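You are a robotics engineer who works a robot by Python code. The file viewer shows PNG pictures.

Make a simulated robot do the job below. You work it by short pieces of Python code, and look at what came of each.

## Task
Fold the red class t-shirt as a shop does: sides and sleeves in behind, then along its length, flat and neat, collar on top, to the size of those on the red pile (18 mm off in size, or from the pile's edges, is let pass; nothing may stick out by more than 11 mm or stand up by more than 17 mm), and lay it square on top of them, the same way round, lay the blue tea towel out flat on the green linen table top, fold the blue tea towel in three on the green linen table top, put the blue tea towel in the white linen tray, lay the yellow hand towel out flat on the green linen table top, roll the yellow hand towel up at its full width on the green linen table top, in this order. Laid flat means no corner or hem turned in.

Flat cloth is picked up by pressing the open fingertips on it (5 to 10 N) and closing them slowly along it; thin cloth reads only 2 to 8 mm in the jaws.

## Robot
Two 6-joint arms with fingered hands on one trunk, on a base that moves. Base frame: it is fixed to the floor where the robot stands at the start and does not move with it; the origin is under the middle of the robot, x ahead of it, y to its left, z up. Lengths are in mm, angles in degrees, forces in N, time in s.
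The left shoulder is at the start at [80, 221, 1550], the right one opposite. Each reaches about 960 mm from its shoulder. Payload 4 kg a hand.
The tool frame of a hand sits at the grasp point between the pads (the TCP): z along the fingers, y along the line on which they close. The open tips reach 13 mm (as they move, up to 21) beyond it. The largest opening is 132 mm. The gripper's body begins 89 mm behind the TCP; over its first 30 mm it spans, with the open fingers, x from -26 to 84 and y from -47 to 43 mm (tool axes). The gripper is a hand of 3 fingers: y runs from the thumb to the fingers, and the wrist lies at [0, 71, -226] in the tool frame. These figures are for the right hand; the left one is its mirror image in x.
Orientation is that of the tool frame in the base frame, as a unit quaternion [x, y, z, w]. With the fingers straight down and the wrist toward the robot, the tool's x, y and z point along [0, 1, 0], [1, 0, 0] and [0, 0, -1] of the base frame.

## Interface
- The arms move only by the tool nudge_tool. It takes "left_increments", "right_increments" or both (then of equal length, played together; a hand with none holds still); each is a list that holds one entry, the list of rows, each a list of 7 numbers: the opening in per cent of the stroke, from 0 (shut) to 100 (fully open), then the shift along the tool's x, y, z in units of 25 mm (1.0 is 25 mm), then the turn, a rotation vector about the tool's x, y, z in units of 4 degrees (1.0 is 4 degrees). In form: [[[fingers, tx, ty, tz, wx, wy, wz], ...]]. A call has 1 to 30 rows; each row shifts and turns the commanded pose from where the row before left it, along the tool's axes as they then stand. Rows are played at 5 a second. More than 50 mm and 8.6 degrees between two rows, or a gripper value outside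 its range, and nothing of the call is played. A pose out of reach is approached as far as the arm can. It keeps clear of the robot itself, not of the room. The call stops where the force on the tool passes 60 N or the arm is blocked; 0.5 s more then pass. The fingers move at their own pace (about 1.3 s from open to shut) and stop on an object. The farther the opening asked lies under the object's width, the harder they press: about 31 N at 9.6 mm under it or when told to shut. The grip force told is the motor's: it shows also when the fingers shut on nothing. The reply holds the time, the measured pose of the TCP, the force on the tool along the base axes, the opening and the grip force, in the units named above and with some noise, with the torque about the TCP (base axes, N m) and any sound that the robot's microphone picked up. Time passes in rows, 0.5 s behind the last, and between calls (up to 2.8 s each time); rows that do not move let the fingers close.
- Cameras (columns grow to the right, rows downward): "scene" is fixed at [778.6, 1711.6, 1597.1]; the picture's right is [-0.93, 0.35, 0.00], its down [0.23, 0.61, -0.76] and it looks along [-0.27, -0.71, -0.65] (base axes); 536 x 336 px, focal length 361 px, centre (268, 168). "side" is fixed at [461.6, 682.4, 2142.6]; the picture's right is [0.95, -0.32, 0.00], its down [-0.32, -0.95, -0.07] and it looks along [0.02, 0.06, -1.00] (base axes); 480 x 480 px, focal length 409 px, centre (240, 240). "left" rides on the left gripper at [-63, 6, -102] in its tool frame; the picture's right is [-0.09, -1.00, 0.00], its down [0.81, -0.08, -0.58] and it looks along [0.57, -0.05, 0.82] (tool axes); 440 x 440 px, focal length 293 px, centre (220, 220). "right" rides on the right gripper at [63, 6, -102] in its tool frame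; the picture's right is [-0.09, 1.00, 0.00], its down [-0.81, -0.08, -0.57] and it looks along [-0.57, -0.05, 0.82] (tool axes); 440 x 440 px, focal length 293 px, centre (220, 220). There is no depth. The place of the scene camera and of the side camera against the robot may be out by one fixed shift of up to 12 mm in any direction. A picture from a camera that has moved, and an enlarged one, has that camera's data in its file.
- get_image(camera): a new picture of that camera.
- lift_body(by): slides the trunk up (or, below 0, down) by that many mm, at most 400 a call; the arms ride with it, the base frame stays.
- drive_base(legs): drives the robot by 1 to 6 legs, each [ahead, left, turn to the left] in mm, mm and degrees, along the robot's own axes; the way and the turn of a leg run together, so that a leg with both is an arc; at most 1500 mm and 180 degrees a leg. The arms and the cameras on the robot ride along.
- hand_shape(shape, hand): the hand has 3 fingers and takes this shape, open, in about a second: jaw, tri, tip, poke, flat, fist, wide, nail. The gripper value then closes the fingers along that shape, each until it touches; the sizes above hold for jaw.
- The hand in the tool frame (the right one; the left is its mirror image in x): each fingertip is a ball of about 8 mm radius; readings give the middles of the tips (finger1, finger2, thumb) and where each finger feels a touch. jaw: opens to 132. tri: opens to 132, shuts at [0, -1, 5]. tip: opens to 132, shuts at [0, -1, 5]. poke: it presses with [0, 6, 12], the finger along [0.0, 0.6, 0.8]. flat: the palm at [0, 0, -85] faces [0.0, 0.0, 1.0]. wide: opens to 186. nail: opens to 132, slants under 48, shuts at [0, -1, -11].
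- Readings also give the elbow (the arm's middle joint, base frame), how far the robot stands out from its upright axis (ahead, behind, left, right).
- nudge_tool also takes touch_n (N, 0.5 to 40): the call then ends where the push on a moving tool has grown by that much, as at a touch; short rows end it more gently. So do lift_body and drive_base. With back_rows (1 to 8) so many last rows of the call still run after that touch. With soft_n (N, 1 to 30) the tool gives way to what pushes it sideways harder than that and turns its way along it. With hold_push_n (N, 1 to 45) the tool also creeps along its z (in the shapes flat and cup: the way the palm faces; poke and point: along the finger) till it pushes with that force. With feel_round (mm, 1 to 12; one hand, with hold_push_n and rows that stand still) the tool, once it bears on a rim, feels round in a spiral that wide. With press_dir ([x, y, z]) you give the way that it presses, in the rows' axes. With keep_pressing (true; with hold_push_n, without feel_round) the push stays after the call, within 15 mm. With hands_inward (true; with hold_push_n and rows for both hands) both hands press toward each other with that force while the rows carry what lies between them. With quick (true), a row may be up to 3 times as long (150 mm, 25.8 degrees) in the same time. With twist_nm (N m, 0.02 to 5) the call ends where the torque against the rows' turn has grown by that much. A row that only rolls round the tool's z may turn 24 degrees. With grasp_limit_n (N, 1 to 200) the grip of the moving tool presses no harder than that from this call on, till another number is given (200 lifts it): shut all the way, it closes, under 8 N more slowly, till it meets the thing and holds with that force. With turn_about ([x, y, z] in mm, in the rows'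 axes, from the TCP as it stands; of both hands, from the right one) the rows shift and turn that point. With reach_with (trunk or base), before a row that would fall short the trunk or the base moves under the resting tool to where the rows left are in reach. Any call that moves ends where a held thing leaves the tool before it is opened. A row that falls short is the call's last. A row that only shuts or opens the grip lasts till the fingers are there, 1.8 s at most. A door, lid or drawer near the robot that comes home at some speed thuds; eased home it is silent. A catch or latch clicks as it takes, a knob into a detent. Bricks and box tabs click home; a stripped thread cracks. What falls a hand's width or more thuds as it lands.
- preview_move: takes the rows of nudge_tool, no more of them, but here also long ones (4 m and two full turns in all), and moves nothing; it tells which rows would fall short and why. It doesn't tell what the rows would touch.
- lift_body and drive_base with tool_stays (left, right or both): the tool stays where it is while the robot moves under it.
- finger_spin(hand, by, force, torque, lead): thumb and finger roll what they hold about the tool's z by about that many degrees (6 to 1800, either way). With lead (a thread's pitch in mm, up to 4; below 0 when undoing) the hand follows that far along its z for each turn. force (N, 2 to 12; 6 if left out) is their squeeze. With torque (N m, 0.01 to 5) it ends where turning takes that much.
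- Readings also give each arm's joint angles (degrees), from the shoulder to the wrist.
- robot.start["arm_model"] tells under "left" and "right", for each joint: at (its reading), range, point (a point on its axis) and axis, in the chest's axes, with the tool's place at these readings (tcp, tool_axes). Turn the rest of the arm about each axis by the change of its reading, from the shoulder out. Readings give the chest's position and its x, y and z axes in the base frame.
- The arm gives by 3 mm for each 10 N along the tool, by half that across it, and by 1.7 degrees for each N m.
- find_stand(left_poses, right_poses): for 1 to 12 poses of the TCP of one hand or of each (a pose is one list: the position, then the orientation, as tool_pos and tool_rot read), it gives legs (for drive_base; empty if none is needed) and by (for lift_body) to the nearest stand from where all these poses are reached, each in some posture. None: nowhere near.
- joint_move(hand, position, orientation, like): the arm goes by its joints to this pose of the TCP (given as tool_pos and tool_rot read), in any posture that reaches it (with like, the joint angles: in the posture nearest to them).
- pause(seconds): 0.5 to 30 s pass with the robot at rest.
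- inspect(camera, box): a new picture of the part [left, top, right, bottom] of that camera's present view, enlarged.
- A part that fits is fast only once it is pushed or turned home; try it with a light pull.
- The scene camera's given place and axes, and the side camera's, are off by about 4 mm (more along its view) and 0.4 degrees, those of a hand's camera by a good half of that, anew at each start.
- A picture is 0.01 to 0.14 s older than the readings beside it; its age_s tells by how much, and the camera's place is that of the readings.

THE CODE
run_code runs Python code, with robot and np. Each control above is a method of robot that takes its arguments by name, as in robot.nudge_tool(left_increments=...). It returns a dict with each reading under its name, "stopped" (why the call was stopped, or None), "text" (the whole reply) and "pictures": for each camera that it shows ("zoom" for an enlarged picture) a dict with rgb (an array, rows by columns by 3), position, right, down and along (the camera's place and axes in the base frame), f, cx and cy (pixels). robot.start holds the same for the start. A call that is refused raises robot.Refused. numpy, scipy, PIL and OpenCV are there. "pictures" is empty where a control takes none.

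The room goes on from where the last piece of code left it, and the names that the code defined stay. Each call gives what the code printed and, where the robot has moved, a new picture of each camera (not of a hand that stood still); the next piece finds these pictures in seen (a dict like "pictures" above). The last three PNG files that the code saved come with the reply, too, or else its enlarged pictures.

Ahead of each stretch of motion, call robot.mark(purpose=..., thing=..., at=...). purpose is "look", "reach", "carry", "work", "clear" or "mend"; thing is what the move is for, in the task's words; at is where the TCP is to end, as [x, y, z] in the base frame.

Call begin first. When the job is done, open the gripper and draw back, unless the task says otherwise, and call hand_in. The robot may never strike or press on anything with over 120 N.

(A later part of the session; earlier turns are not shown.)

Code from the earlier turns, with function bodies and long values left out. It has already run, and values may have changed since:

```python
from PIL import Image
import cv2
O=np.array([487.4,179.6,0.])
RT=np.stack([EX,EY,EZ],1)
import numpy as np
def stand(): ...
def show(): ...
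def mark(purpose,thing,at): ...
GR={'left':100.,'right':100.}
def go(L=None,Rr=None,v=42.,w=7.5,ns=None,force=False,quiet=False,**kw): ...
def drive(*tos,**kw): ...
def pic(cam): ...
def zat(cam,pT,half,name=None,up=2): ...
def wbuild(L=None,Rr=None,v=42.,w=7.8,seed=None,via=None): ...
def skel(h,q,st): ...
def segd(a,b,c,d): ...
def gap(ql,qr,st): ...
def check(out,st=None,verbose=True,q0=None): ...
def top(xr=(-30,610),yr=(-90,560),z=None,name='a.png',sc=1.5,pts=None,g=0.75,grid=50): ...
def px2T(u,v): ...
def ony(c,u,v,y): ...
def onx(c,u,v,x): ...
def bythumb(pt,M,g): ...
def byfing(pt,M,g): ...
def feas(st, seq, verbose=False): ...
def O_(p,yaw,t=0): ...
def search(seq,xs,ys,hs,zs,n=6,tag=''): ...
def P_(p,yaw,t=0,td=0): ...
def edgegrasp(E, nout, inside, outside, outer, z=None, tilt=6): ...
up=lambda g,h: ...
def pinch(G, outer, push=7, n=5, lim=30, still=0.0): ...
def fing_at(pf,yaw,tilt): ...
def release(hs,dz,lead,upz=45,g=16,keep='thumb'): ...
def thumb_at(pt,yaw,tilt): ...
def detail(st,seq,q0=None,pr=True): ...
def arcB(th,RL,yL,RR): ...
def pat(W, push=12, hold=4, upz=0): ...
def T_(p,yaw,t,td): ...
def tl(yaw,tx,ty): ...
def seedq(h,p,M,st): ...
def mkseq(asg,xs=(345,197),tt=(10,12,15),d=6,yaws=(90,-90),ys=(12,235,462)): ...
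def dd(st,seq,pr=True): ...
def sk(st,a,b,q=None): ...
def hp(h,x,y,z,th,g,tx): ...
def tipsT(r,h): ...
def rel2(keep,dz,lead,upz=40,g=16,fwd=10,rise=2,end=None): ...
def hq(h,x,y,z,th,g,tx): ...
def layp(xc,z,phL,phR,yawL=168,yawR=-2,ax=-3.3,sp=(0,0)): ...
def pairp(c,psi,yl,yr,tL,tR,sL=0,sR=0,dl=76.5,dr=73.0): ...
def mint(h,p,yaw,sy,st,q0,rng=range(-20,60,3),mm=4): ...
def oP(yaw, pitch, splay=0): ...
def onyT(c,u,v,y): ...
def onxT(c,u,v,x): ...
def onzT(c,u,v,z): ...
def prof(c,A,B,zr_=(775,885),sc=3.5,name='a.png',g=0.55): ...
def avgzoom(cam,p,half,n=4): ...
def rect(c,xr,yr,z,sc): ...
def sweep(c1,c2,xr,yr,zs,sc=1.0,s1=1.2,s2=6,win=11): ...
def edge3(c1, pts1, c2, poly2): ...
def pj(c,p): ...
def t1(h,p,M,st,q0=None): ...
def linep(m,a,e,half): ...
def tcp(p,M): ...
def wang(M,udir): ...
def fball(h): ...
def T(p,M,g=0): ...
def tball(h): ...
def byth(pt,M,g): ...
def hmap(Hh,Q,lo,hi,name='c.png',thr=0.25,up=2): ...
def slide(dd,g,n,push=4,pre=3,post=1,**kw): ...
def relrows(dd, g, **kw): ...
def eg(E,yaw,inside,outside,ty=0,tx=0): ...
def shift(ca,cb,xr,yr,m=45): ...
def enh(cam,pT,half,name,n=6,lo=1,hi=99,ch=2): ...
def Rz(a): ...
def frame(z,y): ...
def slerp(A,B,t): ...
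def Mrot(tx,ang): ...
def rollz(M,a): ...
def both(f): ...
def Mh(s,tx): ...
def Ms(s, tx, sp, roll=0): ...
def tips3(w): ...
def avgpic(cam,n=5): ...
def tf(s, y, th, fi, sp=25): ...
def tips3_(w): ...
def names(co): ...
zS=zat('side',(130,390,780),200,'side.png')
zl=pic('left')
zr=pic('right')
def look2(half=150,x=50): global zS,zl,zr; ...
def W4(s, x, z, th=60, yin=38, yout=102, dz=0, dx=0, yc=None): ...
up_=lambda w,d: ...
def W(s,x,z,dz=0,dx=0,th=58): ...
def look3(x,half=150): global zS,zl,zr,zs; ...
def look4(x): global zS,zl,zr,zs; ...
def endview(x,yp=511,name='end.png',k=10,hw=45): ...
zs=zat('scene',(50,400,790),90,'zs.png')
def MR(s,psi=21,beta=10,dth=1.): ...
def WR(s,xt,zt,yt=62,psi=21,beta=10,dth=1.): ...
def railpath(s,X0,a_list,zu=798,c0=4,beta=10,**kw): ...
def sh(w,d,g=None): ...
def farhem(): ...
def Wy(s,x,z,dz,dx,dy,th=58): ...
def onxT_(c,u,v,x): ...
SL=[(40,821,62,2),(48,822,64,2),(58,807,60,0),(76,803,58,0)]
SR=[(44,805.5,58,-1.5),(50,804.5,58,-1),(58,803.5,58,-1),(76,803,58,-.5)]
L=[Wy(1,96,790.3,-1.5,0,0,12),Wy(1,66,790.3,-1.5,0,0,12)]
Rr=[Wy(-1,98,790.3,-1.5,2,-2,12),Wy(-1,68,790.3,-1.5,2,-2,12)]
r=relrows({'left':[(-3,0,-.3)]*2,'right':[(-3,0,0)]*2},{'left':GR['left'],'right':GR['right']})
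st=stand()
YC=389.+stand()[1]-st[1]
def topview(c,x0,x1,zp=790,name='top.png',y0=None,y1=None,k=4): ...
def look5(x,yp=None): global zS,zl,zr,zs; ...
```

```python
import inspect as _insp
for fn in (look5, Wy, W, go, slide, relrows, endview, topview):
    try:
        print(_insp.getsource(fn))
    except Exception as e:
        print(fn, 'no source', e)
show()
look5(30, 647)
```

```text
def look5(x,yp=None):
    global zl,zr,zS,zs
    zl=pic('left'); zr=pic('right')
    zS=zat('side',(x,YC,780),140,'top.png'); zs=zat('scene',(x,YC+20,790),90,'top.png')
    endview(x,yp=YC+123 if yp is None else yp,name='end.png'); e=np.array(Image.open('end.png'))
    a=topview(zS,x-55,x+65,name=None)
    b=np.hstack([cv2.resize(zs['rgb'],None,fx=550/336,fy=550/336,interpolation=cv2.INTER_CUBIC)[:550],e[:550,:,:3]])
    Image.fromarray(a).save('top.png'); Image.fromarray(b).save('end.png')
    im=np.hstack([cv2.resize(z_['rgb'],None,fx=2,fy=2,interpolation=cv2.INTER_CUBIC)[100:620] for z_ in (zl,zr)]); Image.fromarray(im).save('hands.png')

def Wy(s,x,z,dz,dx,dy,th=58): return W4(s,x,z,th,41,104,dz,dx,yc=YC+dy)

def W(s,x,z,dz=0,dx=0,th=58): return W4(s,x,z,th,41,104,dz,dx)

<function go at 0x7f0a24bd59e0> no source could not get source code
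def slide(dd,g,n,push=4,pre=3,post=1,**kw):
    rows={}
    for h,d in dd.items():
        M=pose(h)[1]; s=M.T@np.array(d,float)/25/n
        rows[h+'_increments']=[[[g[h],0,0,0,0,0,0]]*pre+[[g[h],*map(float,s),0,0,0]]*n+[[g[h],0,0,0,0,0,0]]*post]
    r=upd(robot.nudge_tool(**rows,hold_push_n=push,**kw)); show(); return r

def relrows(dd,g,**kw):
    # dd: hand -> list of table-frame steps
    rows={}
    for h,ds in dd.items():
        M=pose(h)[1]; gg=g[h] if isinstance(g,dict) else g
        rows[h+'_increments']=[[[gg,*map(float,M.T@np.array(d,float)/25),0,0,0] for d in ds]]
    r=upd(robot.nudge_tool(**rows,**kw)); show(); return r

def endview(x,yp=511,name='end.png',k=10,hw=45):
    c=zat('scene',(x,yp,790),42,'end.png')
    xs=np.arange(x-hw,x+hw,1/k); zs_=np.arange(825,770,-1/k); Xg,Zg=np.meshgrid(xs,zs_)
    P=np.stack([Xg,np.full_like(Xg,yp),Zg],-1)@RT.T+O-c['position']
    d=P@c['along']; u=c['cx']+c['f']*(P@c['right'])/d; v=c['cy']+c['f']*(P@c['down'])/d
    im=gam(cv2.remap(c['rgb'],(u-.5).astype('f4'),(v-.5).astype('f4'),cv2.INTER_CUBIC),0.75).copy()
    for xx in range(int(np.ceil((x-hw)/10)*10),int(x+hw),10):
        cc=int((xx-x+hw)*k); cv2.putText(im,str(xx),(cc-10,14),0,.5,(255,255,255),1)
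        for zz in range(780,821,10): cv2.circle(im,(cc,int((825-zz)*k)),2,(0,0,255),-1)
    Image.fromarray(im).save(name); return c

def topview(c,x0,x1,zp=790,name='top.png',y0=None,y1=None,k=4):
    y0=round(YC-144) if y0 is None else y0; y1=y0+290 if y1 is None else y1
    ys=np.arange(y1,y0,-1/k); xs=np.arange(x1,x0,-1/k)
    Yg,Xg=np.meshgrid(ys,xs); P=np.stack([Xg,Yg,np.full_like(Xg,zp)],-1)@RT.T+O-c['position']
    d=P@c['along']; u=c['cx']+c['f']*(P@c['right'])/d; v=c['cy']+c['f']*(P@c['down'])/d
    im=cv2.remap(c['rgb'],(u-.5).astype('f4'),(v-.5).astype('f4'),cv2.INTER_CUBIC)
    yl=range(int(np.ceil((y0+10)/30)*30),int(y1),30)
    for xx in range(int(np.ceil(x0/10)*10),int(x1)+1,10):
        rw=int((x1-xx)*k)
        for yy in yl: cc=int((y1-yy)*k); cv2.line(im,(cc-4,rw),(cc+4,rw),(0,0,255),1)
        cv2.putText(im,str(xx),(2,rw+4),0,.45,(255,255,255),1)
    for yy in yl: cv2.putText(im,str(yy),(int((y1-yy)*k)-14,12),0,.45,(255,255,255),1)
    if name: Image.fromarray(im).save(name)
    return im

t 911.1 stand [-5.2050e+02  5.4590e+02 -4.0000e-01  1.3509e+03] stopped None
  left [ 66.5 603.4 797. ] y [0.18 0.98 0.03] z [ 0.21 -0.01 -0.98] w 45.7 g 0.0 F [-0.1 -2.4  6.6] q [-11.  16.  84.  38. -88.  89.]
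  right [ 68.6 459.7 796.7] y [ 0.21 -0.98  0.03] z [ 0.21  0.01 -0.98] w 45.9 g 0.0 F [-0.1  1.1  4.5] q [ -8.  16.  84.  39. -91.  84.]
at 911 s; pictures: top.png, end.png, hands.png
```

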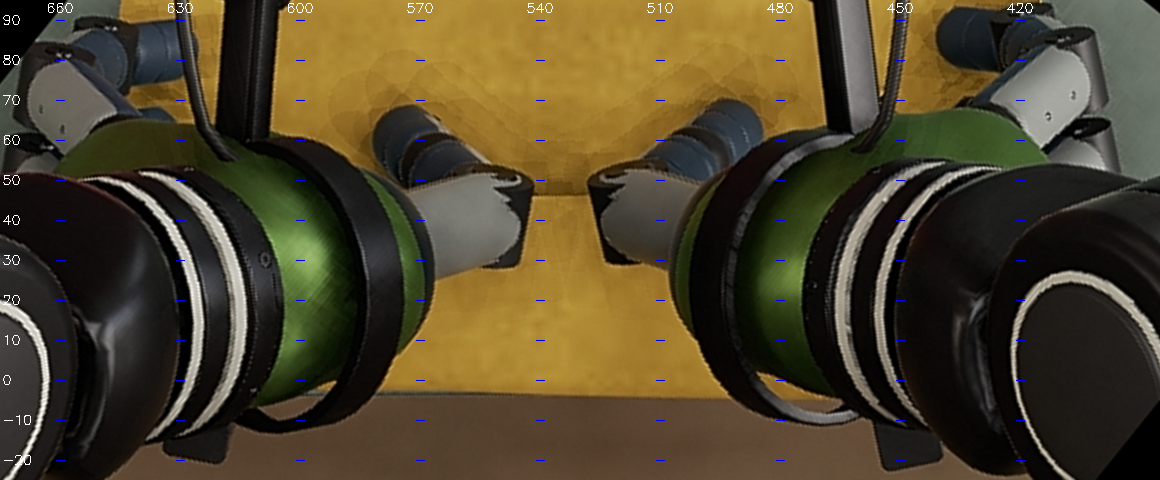

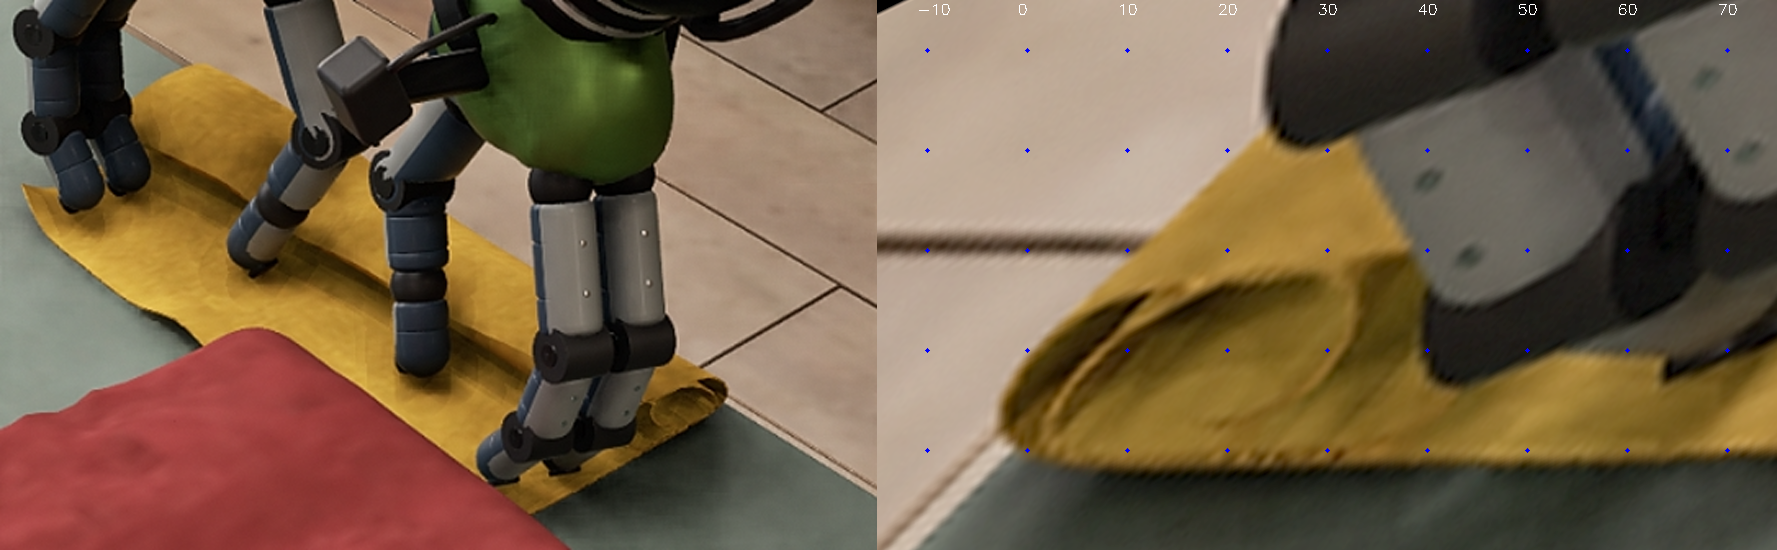

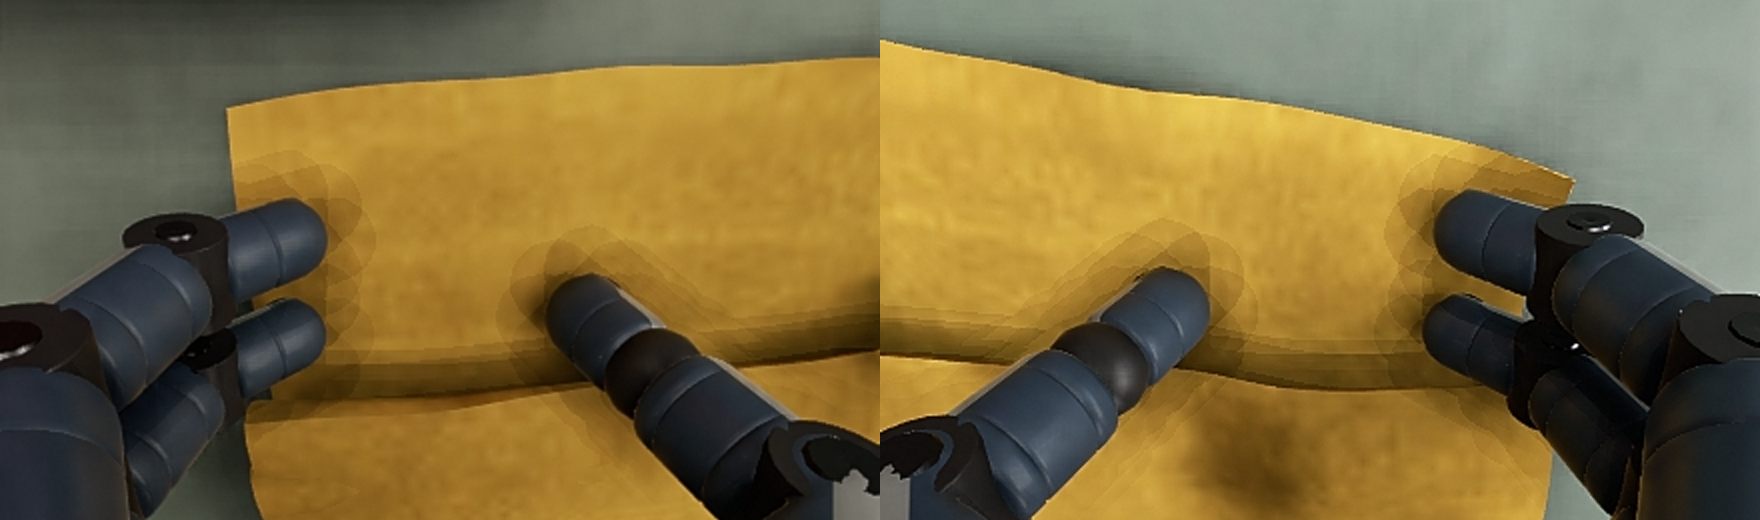

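```python
print(GR, YC)
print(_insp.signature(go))
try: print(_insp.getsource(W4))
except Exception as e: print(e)
for s in (1,-1):
    print(Wy(s,62,790,0,0,0,12))
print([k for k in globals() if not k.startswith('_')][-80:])
```

```text
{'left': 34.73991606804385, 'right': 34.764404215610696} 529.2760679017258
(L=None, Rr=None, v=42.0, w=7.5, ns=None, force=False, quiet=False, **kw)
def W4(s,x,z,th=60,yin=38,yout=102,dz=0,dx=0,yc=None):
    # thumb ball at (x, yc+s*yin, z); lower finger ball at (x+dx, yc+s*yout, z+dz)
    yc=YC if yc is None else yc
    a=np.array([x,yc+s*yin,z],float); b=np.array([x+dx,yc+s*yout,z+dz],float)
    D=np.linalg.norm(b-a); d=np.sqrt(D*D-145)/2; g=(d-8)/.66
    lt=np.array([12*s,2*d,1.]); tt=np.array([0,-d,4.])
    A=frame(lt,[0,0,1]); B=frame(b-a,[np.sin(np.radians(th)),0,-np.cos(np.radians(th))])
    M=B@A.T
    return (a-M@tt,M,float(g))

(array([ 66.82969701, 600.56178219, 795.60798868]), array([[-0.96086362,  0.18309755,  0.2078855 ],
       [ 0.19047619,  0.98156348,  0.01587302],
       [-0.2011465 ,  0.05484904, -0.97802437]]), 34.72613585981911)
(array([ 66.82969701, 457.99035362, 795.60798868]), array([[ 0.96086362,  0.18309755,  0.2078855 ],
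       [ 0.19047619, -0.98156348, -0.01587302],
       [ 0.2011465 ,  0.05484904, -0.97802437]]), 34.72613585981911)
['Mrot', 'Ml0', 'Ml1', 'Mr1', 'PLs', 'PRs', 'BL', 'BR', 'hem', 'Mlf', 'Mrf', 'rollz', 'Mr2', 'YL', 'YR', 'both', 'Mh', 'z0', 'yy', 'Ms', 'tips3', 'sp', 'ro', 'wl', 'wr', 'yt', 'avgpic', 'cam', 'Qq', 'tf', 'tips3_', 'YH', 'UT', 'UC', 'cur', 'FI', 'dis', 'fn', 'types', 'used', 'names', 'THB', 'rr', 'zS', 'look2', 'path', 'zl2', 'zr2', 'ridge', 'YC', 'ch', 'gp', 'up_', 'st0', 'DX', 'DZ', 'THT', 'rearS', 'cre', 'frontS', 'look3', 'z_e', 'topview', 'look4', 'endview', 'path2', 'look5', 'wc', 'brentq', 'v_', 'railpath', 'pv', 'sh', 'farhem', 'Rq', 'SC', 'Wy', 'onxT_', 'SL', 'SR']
at 911 s; pictures: none, as the robot has not moved
```

```python
mark('work','yellow hand towel',(49,603,797))
r=slide({'left':(-18,0,0),'right':(-18,0,0)},GR,4,push=4.5,pre=0,post=1)
look5(20,647)
```

```text
t 912.8 stand [-5.2050e+02  5.4580e+02 -4.0000e-01  1.3509e+03] stopped None
  left [ 50.5 602.8 796.4] y [0.19 0.98 0.04] z [ 0.21 -0.   -0.98] w 46.8 g 0.1 F [2.4 1.5 6.2] q [-12.  13.  88.  38. -88.  90.]
  right [ 53.9 460.1 797.4] y [ 0.21 -0.98  0.04] z [ 0.21  0.01 -0.98] w 47.2 g 0.0 F [ 2.4 -0.5  8.2] q [ -8.  13.  88.  39. -92.  85.]
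at 913 s; pictures: scene, right, left, side, top.png, end.png, hands.png
```

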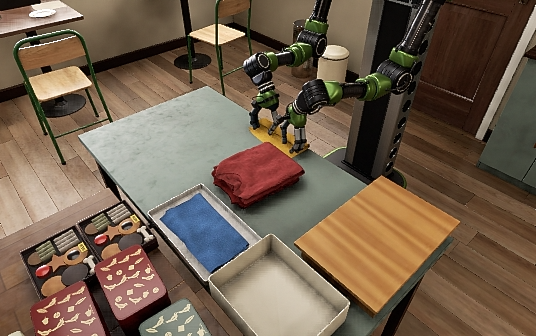

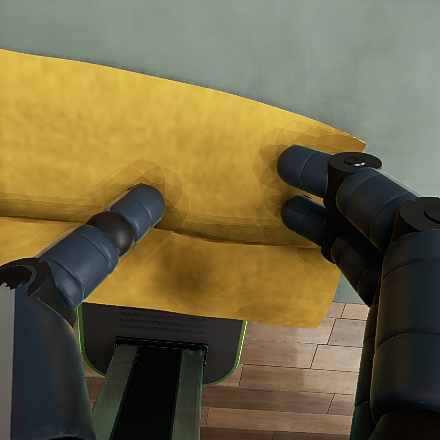

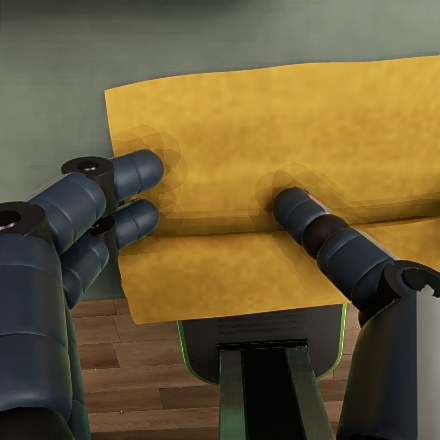

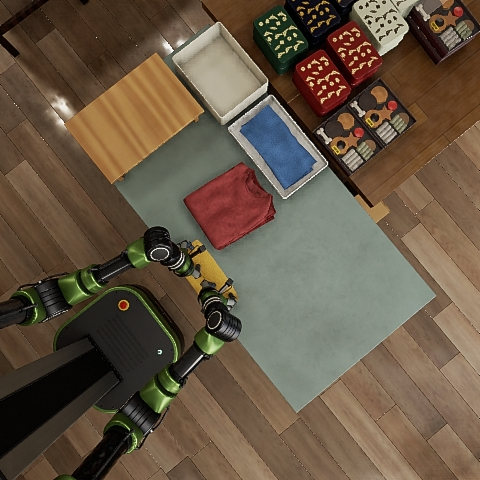

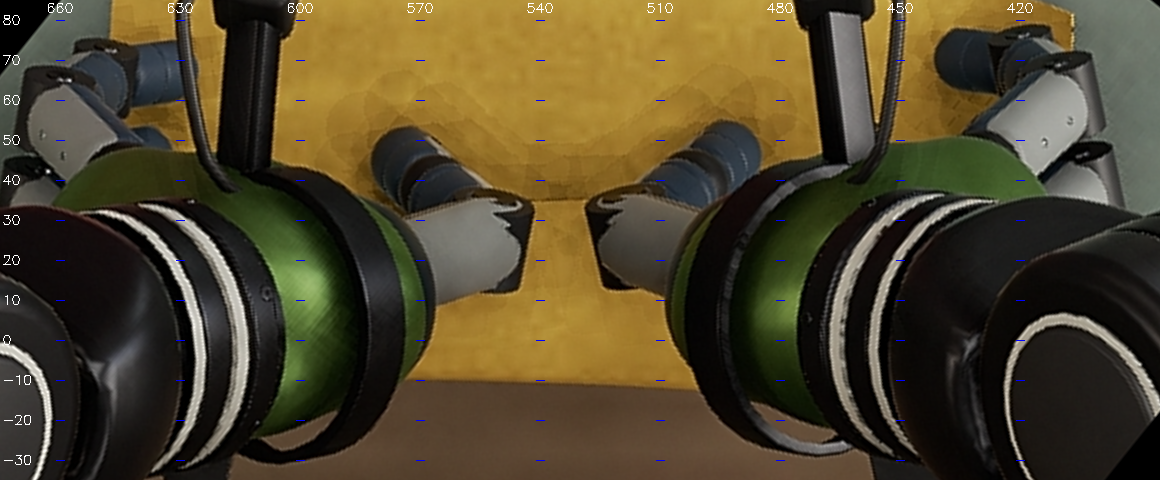

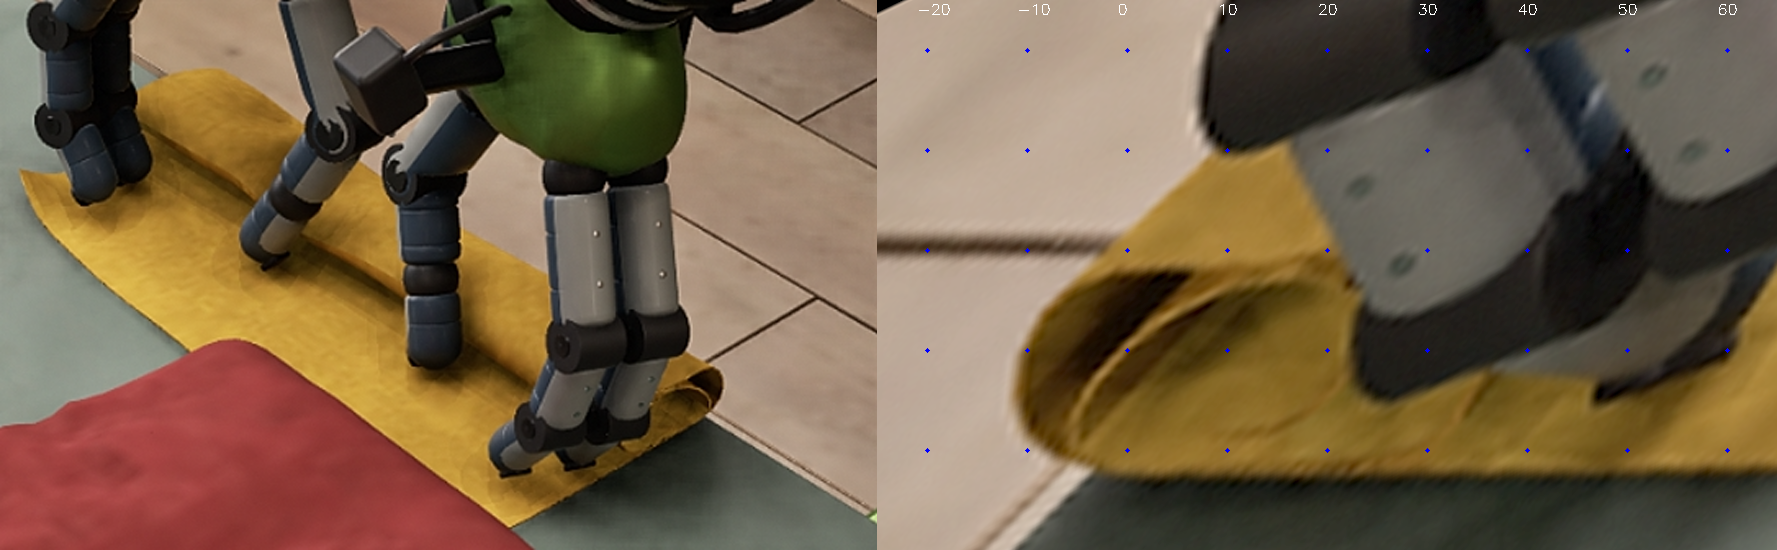

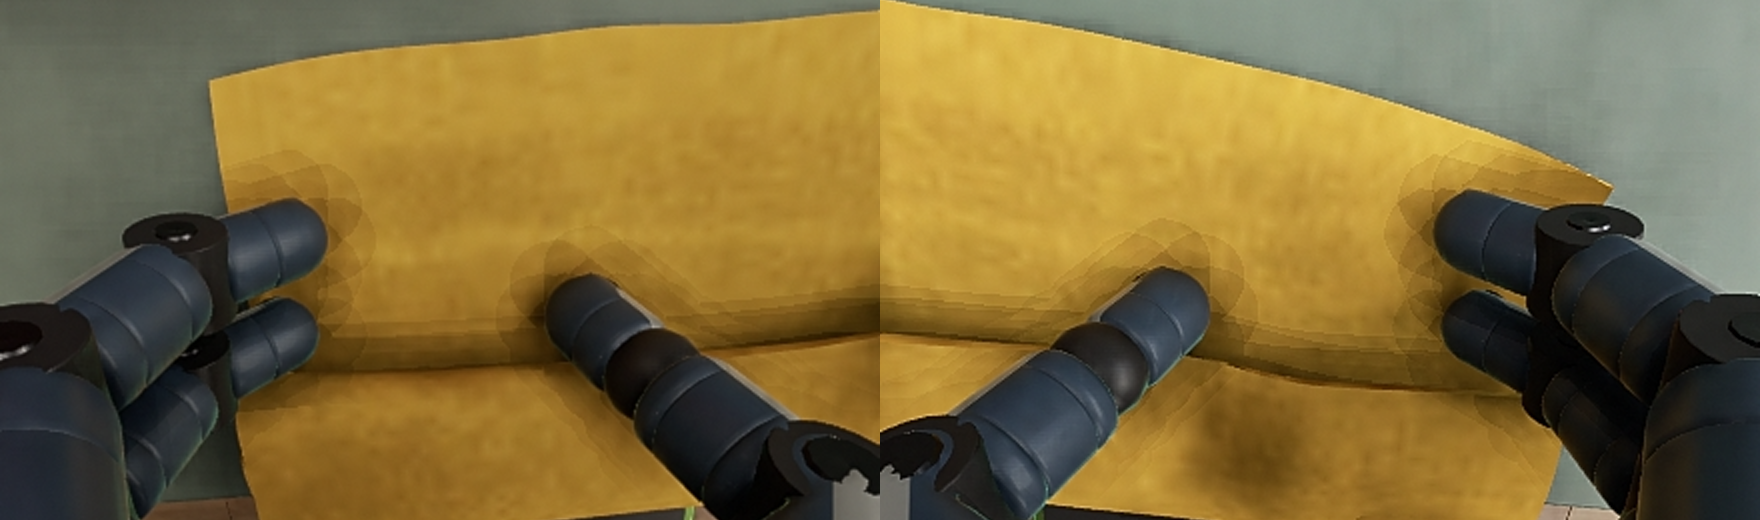

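```python
def ymask(rgb):
    r_,g_,b_=[rgb[...,i].astype(float) for i in range(3)]
    return (r_>70)&(r_>1.05*g_)&(g_>1.7*b_)
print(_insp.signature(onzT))
def scan(c,y,z,x0=-50,x1=140):
    xs=np.arange(x0,x1,.5)
    P=np.stack([xs,np.full_like(xs,y),np.full_like(xs,z)],-1)@RT.T+O-c['position']
    d=P@c['along']; u=c['cx']+c['f']*(P@c['right'])/d; v=c['cy']+c['f']*(P@c['down'])/d
    m=ymask(c['rgb']); H,Wd=m.shape
    ok=(u>0)&(u<Wd)&(v>0)&(v<H); val=np.zeros(len(xs),bool); val[ok]=m[v[ok].astype(int),u[ok].astype(int)]
    if not val.any(): return None
    return xs[val][0],xs[val][-1]
for c,ys in ((zl,(640,620,600,580,560,540)),(zr,(520,500,480,460,440,420))):
    for y in ys:
        a=scan(c,y,790); b=scan(c,y,782)
        print(y,'rear',a and a[0],'hem',b and b[1])
```

```text
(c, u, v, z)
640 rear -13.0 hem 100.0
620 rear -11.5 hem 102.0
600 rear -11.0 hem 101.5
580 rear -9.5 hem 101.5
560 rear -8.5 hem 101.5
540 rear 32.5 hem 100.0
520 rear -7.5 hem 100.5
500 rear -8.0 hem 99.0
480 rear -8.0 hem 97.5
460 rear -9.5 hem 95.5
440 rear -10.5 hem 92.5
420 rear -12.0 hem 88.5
at 913 s; pictures: none, as the robot has not moved
```

```python
mark('work','yellow hand towel',(58,602,797))
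def P2(seq,dyl=1.0,dyr=0.0,dz=0,dx=0):
    return [Wy(1,x_,z_,dz,dx,dyl,t_) for x_,z_,t_ in seq],[Wy(-1,x_,z_,dz,dx,dyr,t_) for x_,z_,t_ in seq]
L_,R_=P2([(48,798,12),(63,798,12),(66,792,12)],dz=-1)
r=go(L_,R_,v=8,quiet=True)
r=slide({'left':(-12,0,0),'right':(-12,0,0)},GR,6,push=7,pre=4,post=1)
look5(20,647)
for c,ys in ((zl,(640,600,560)),(zr,(500,460,420))):
    for y in ys:
        a=scan(c,y,790); b=scan(c,y,782)
        print(y,'rear',a and a[0],'hem',b and b[1])
```

```text
t 917.0 stand [-5.2050e+02  5.4580e+02 -4.0000e-01  1.3521e+03] stopped None
  left [ 60.8 601.5 796.8] y [0.19 0.98 0.04] z [ 0.21 -0.   -0.98] w 45.6 g 0.0 F [2.2 1.4 7.8] q [-12.  15.  85.  38. -88.  89.]
  right [ 58.6 457.6 796.6] y [ 0.18 -0.98  0.04] z [ 0.21  0.   -0.98] w 46.1 g 0.0 F [2.6 0.5 9.9] q [ -8.  14.  87.  38. -91.  86.]
640 rear -10.5 hem 98.5
600 rear -11.0 hem 98.0
560 rear -11.0 hem 93.5
500 rear -11.5 hem 91.5
460 rear -18.0 hem 88.0
420 rear -36.5 hem 61.5
at 917 s; pictures: scene, right, left, side, top.png, end.png, hands.png
```

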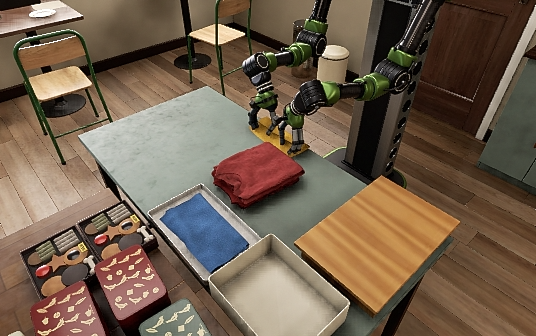

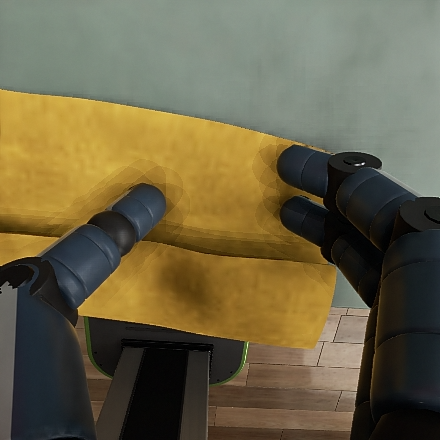

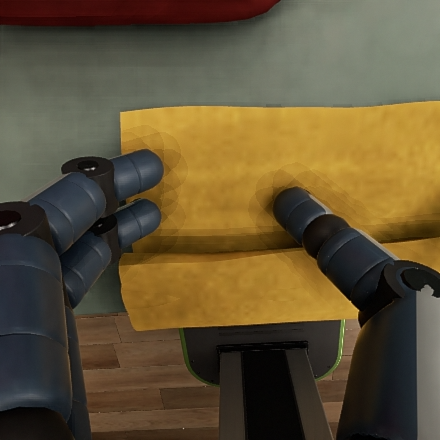

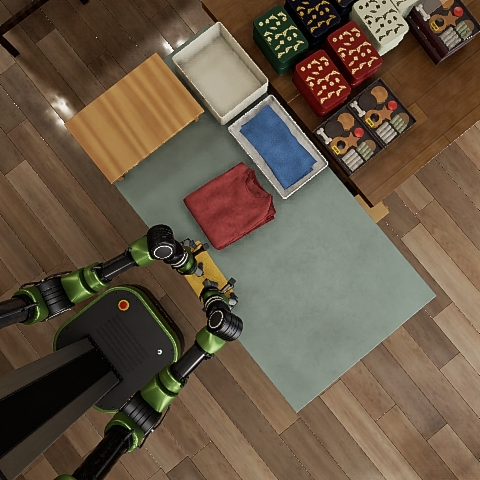

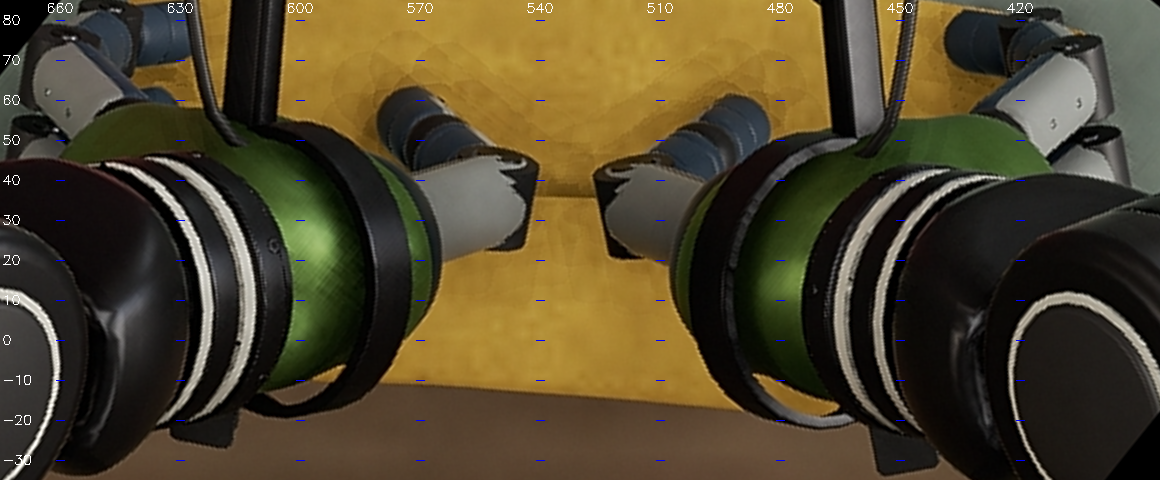

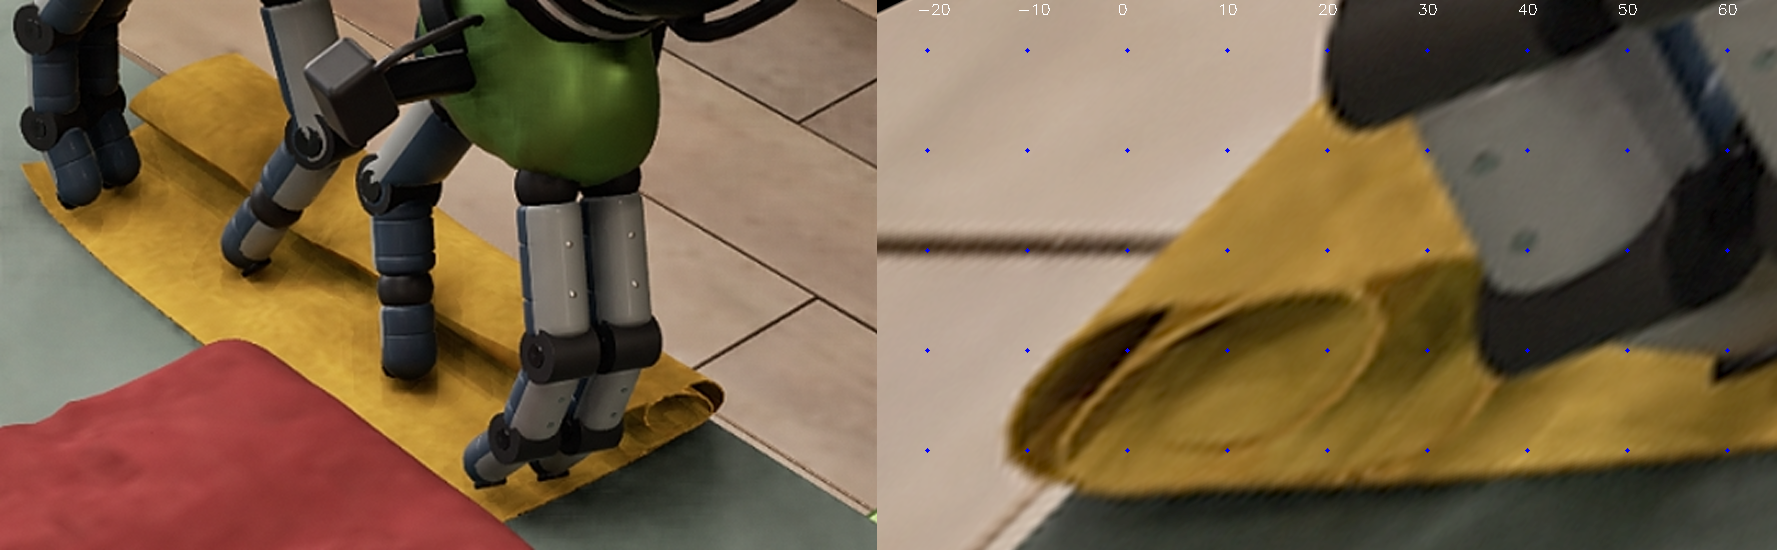

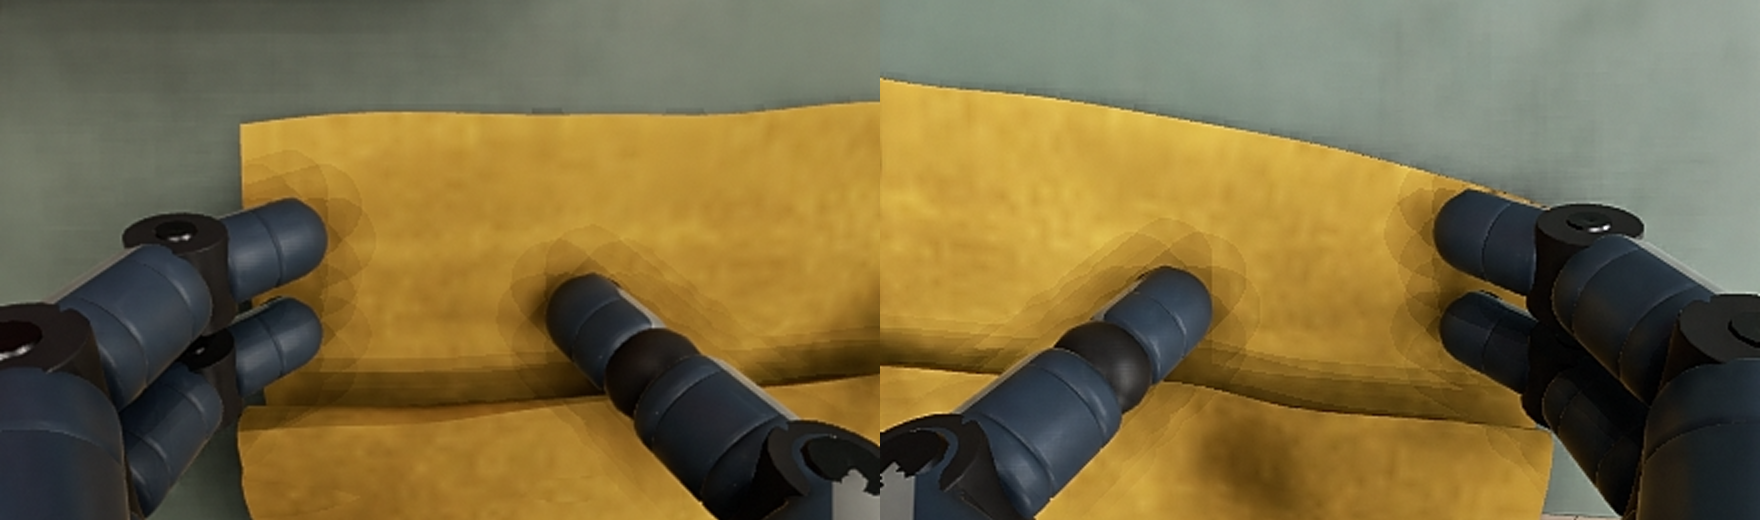

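```python
for h in ('left','right'):
    print(h, tipsT(r,h))
print(r['text'][:1800])
Image.fromarray(np.hstack([cv2.resize(z_['rgb'],None,fx=2,fy=2,interpolation=cv2.INTER_CUBIC) for z_ in (zl,zr)])).save('hands.png')
c=zat('scene',(62,635,788),25,'a.png')
c=zat('scene',(62,570,788),25,'b.png')
```

```text
left [array([ 79.1, 629.3, 796.2]), array([ 56.5, 634.7, 790. ]), array([ 55.3, 570.1, 791.7])]
right [array([ 76.4, 428.9, 795.7]), array([ 54.1, 422.7, 790.2]), array([ 53.3, 488.9, 791.1])]
time_s: 917.0
left_tool_pos: [334.7, 764.6, 796.8]
left_tool_rot: [-0.082, 0.991, 0.028, 0.1]
left_ft_force: [1.6, 2.1, 7.8]
left_wrist_torque: [0.08, 0.02, -0.1]
left_gripper_width: 45.6
left_grip_force: 0.0
left_shape: jaw
left_fingertips: [[-12.2, 30.6, 4.4], [11.8, 31.5, 5.8], [0.3, -32.1, 3.9]]
left_touch: [-, [16.1, 32.9, 15.1], [5.4, -35.7, 13.4]]
left_joint angles: [-11.5, 14.7, 0.0, 85.4, 37.6, -88.1, 89.4]
left_elbow: [-61.8, 763.7, 999.4]
right_tool_pos: [382.8, 628.9, 796.6]
right_tool_rot: [0.958, 0.266, 0.107, -0.011]
right_ft_force: [2.3, 1.4, 9.9]
right_wrist_torque: [-0.05, -0.02, 0.0]
right_gripper_width: 46.1
right_grip_force: 0.0
right_shape: jaw
right_fingertips: [[11.6, 31.4, 4.6], [-12.1, 33.2, 5.2], [-0.5, -31.9, 4.4]]
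right_touch: [-, [-15.8, 33.2, 14.4], [-4.2, -34.8, 14.9]]
right_joint angles: [-7.9, 13.6, 0.0, 86.8, 38.5, -90.6, 86.4]
right_elbow: [72.1, 391.5, 998.2]
left joints allow a turn about the tool's z of: [50.0, -70.0]
right joints allow a turn about the tool's z of: [80.0, -40.0]
trunk travel left (down, up): [-604.0, 236.0]
robot x, y, heading: [-190.7, 509.7, 20.0]
stands out: [645.0, 290.0, 305.0, 302.0]
chest position: [-189.6, 511.7, 1352.1]
chest axes: [[0.9392, 0.3434, -0.0016], [-0.3434, 0.9392, 0.0], [0.0016, 0.0005, 1.0]]
stops so far: 2, the hardest at 96 N
at 917 s; pictures: hands.png, a.png, b.png
```

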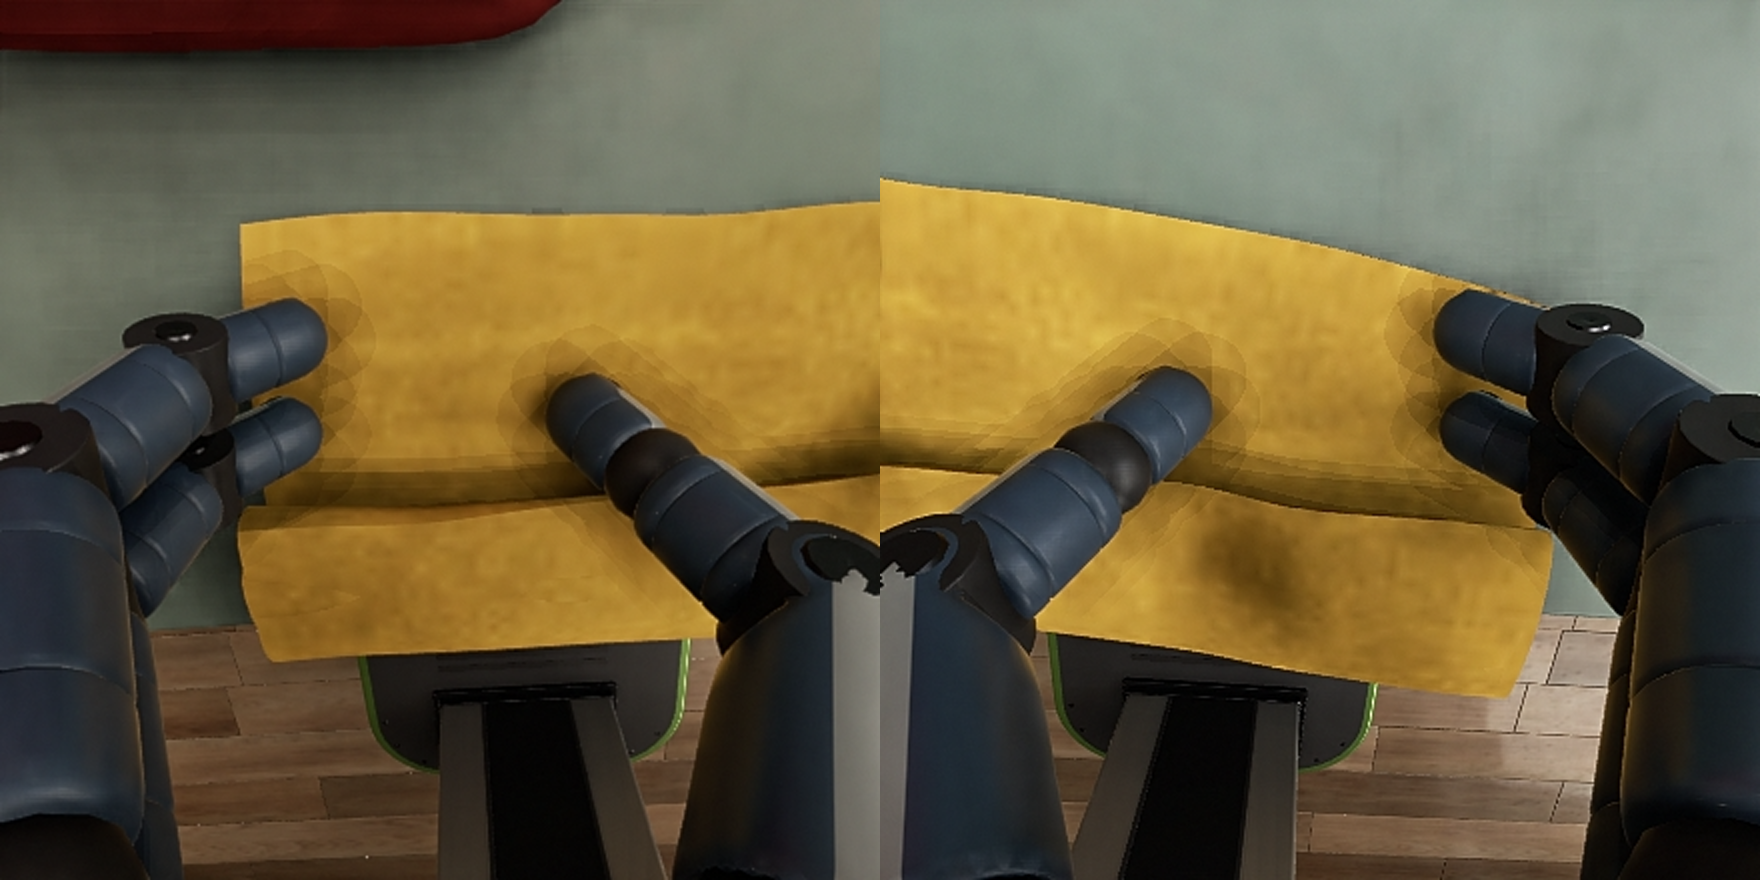

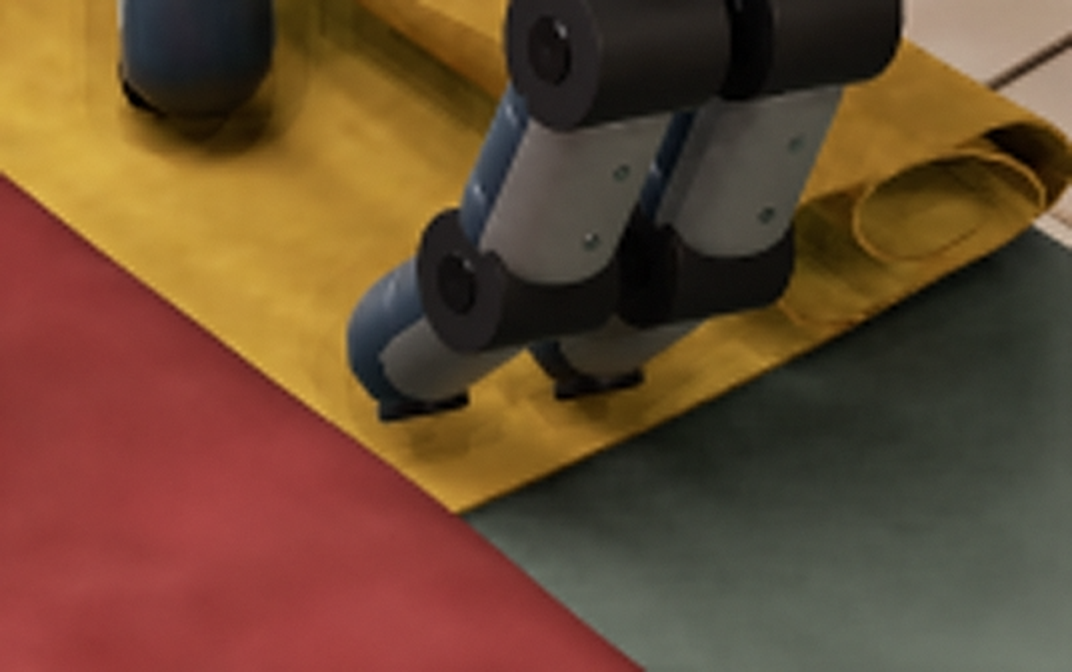

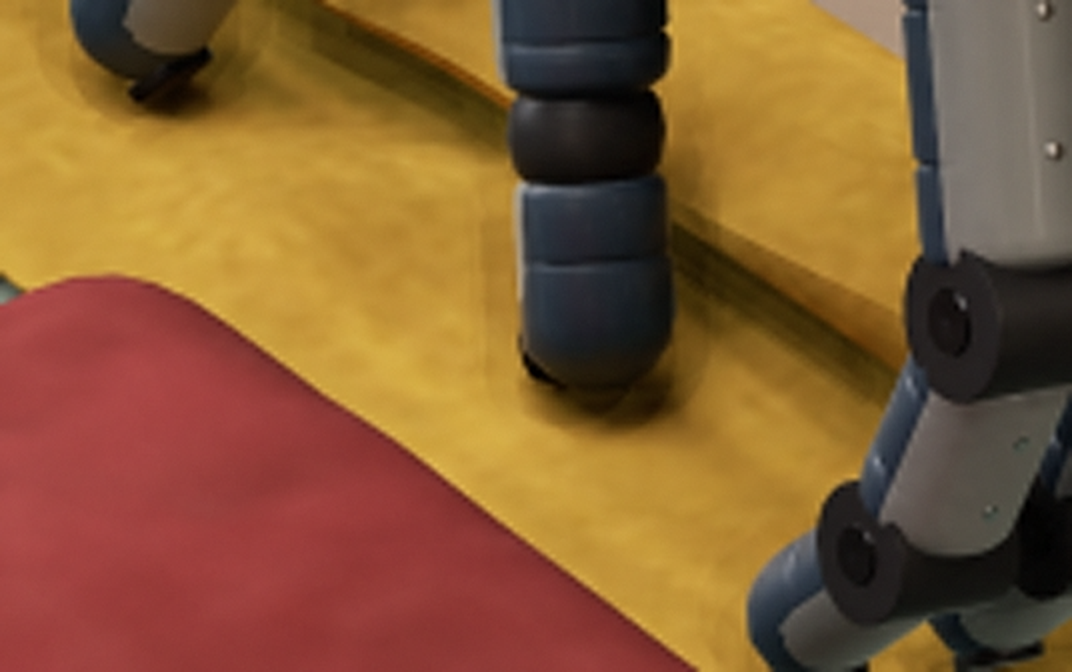

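```python
mark('work','yellow hand towel',(49,601,799))
r=go([Wy(1,55.3,792.3,3.5,0,0,12)],[Wy(-1,53.5,795,-4.5,0,0,12)],v=3,w=2.5,quiet=True)
r=slide({'left':(-11,0,0),'right':(-0.5,0,0)},GR,6,push=4,pre=2,post=1)
look5(20,647)
for c,ys in ((zl,(640,600,560)),(zr,(500,460,430))):
    for y in ys:
        a=scan(c,y,790); b=scan(c,y,782)
        print(y,'rear',a and a[0],'hem',b and b[1])
```

```text
t 920.4 stand [-5.2050e+02  5.4580e+02 -4.0000e-01  1.3521e+03] stopped None
  left [ 47.3 600.3 798.9] y [0.17 0.98 0.1 ] z [ 0.21  0.06 -0.98] w 45.8 g 0.1 F [2.3 0.7 6.6] q [-14.  13.  88.  34. -89.  92.]
  right [ 55.6 458.3 798.2] y [ 0.18 -0.98 -0.01] z [ 0.2   0.05 -0.98] w 45.0 g 0.2 F [0.3 0.8 3.6] q [ -6.  13.  87.  42. -91.  86.]
640 rear -19.5 hem 79.5
600 rear -17.5 hem 88.0
560 rear -16.0 hem 82.0
500 rear -17.5 hem 85.0
460 rear -21.0 hem 84.5
430 rear -24.5 hem 80.5
at 920 s; pictures: scene, left, side, top.png, end.png, hands.png
```

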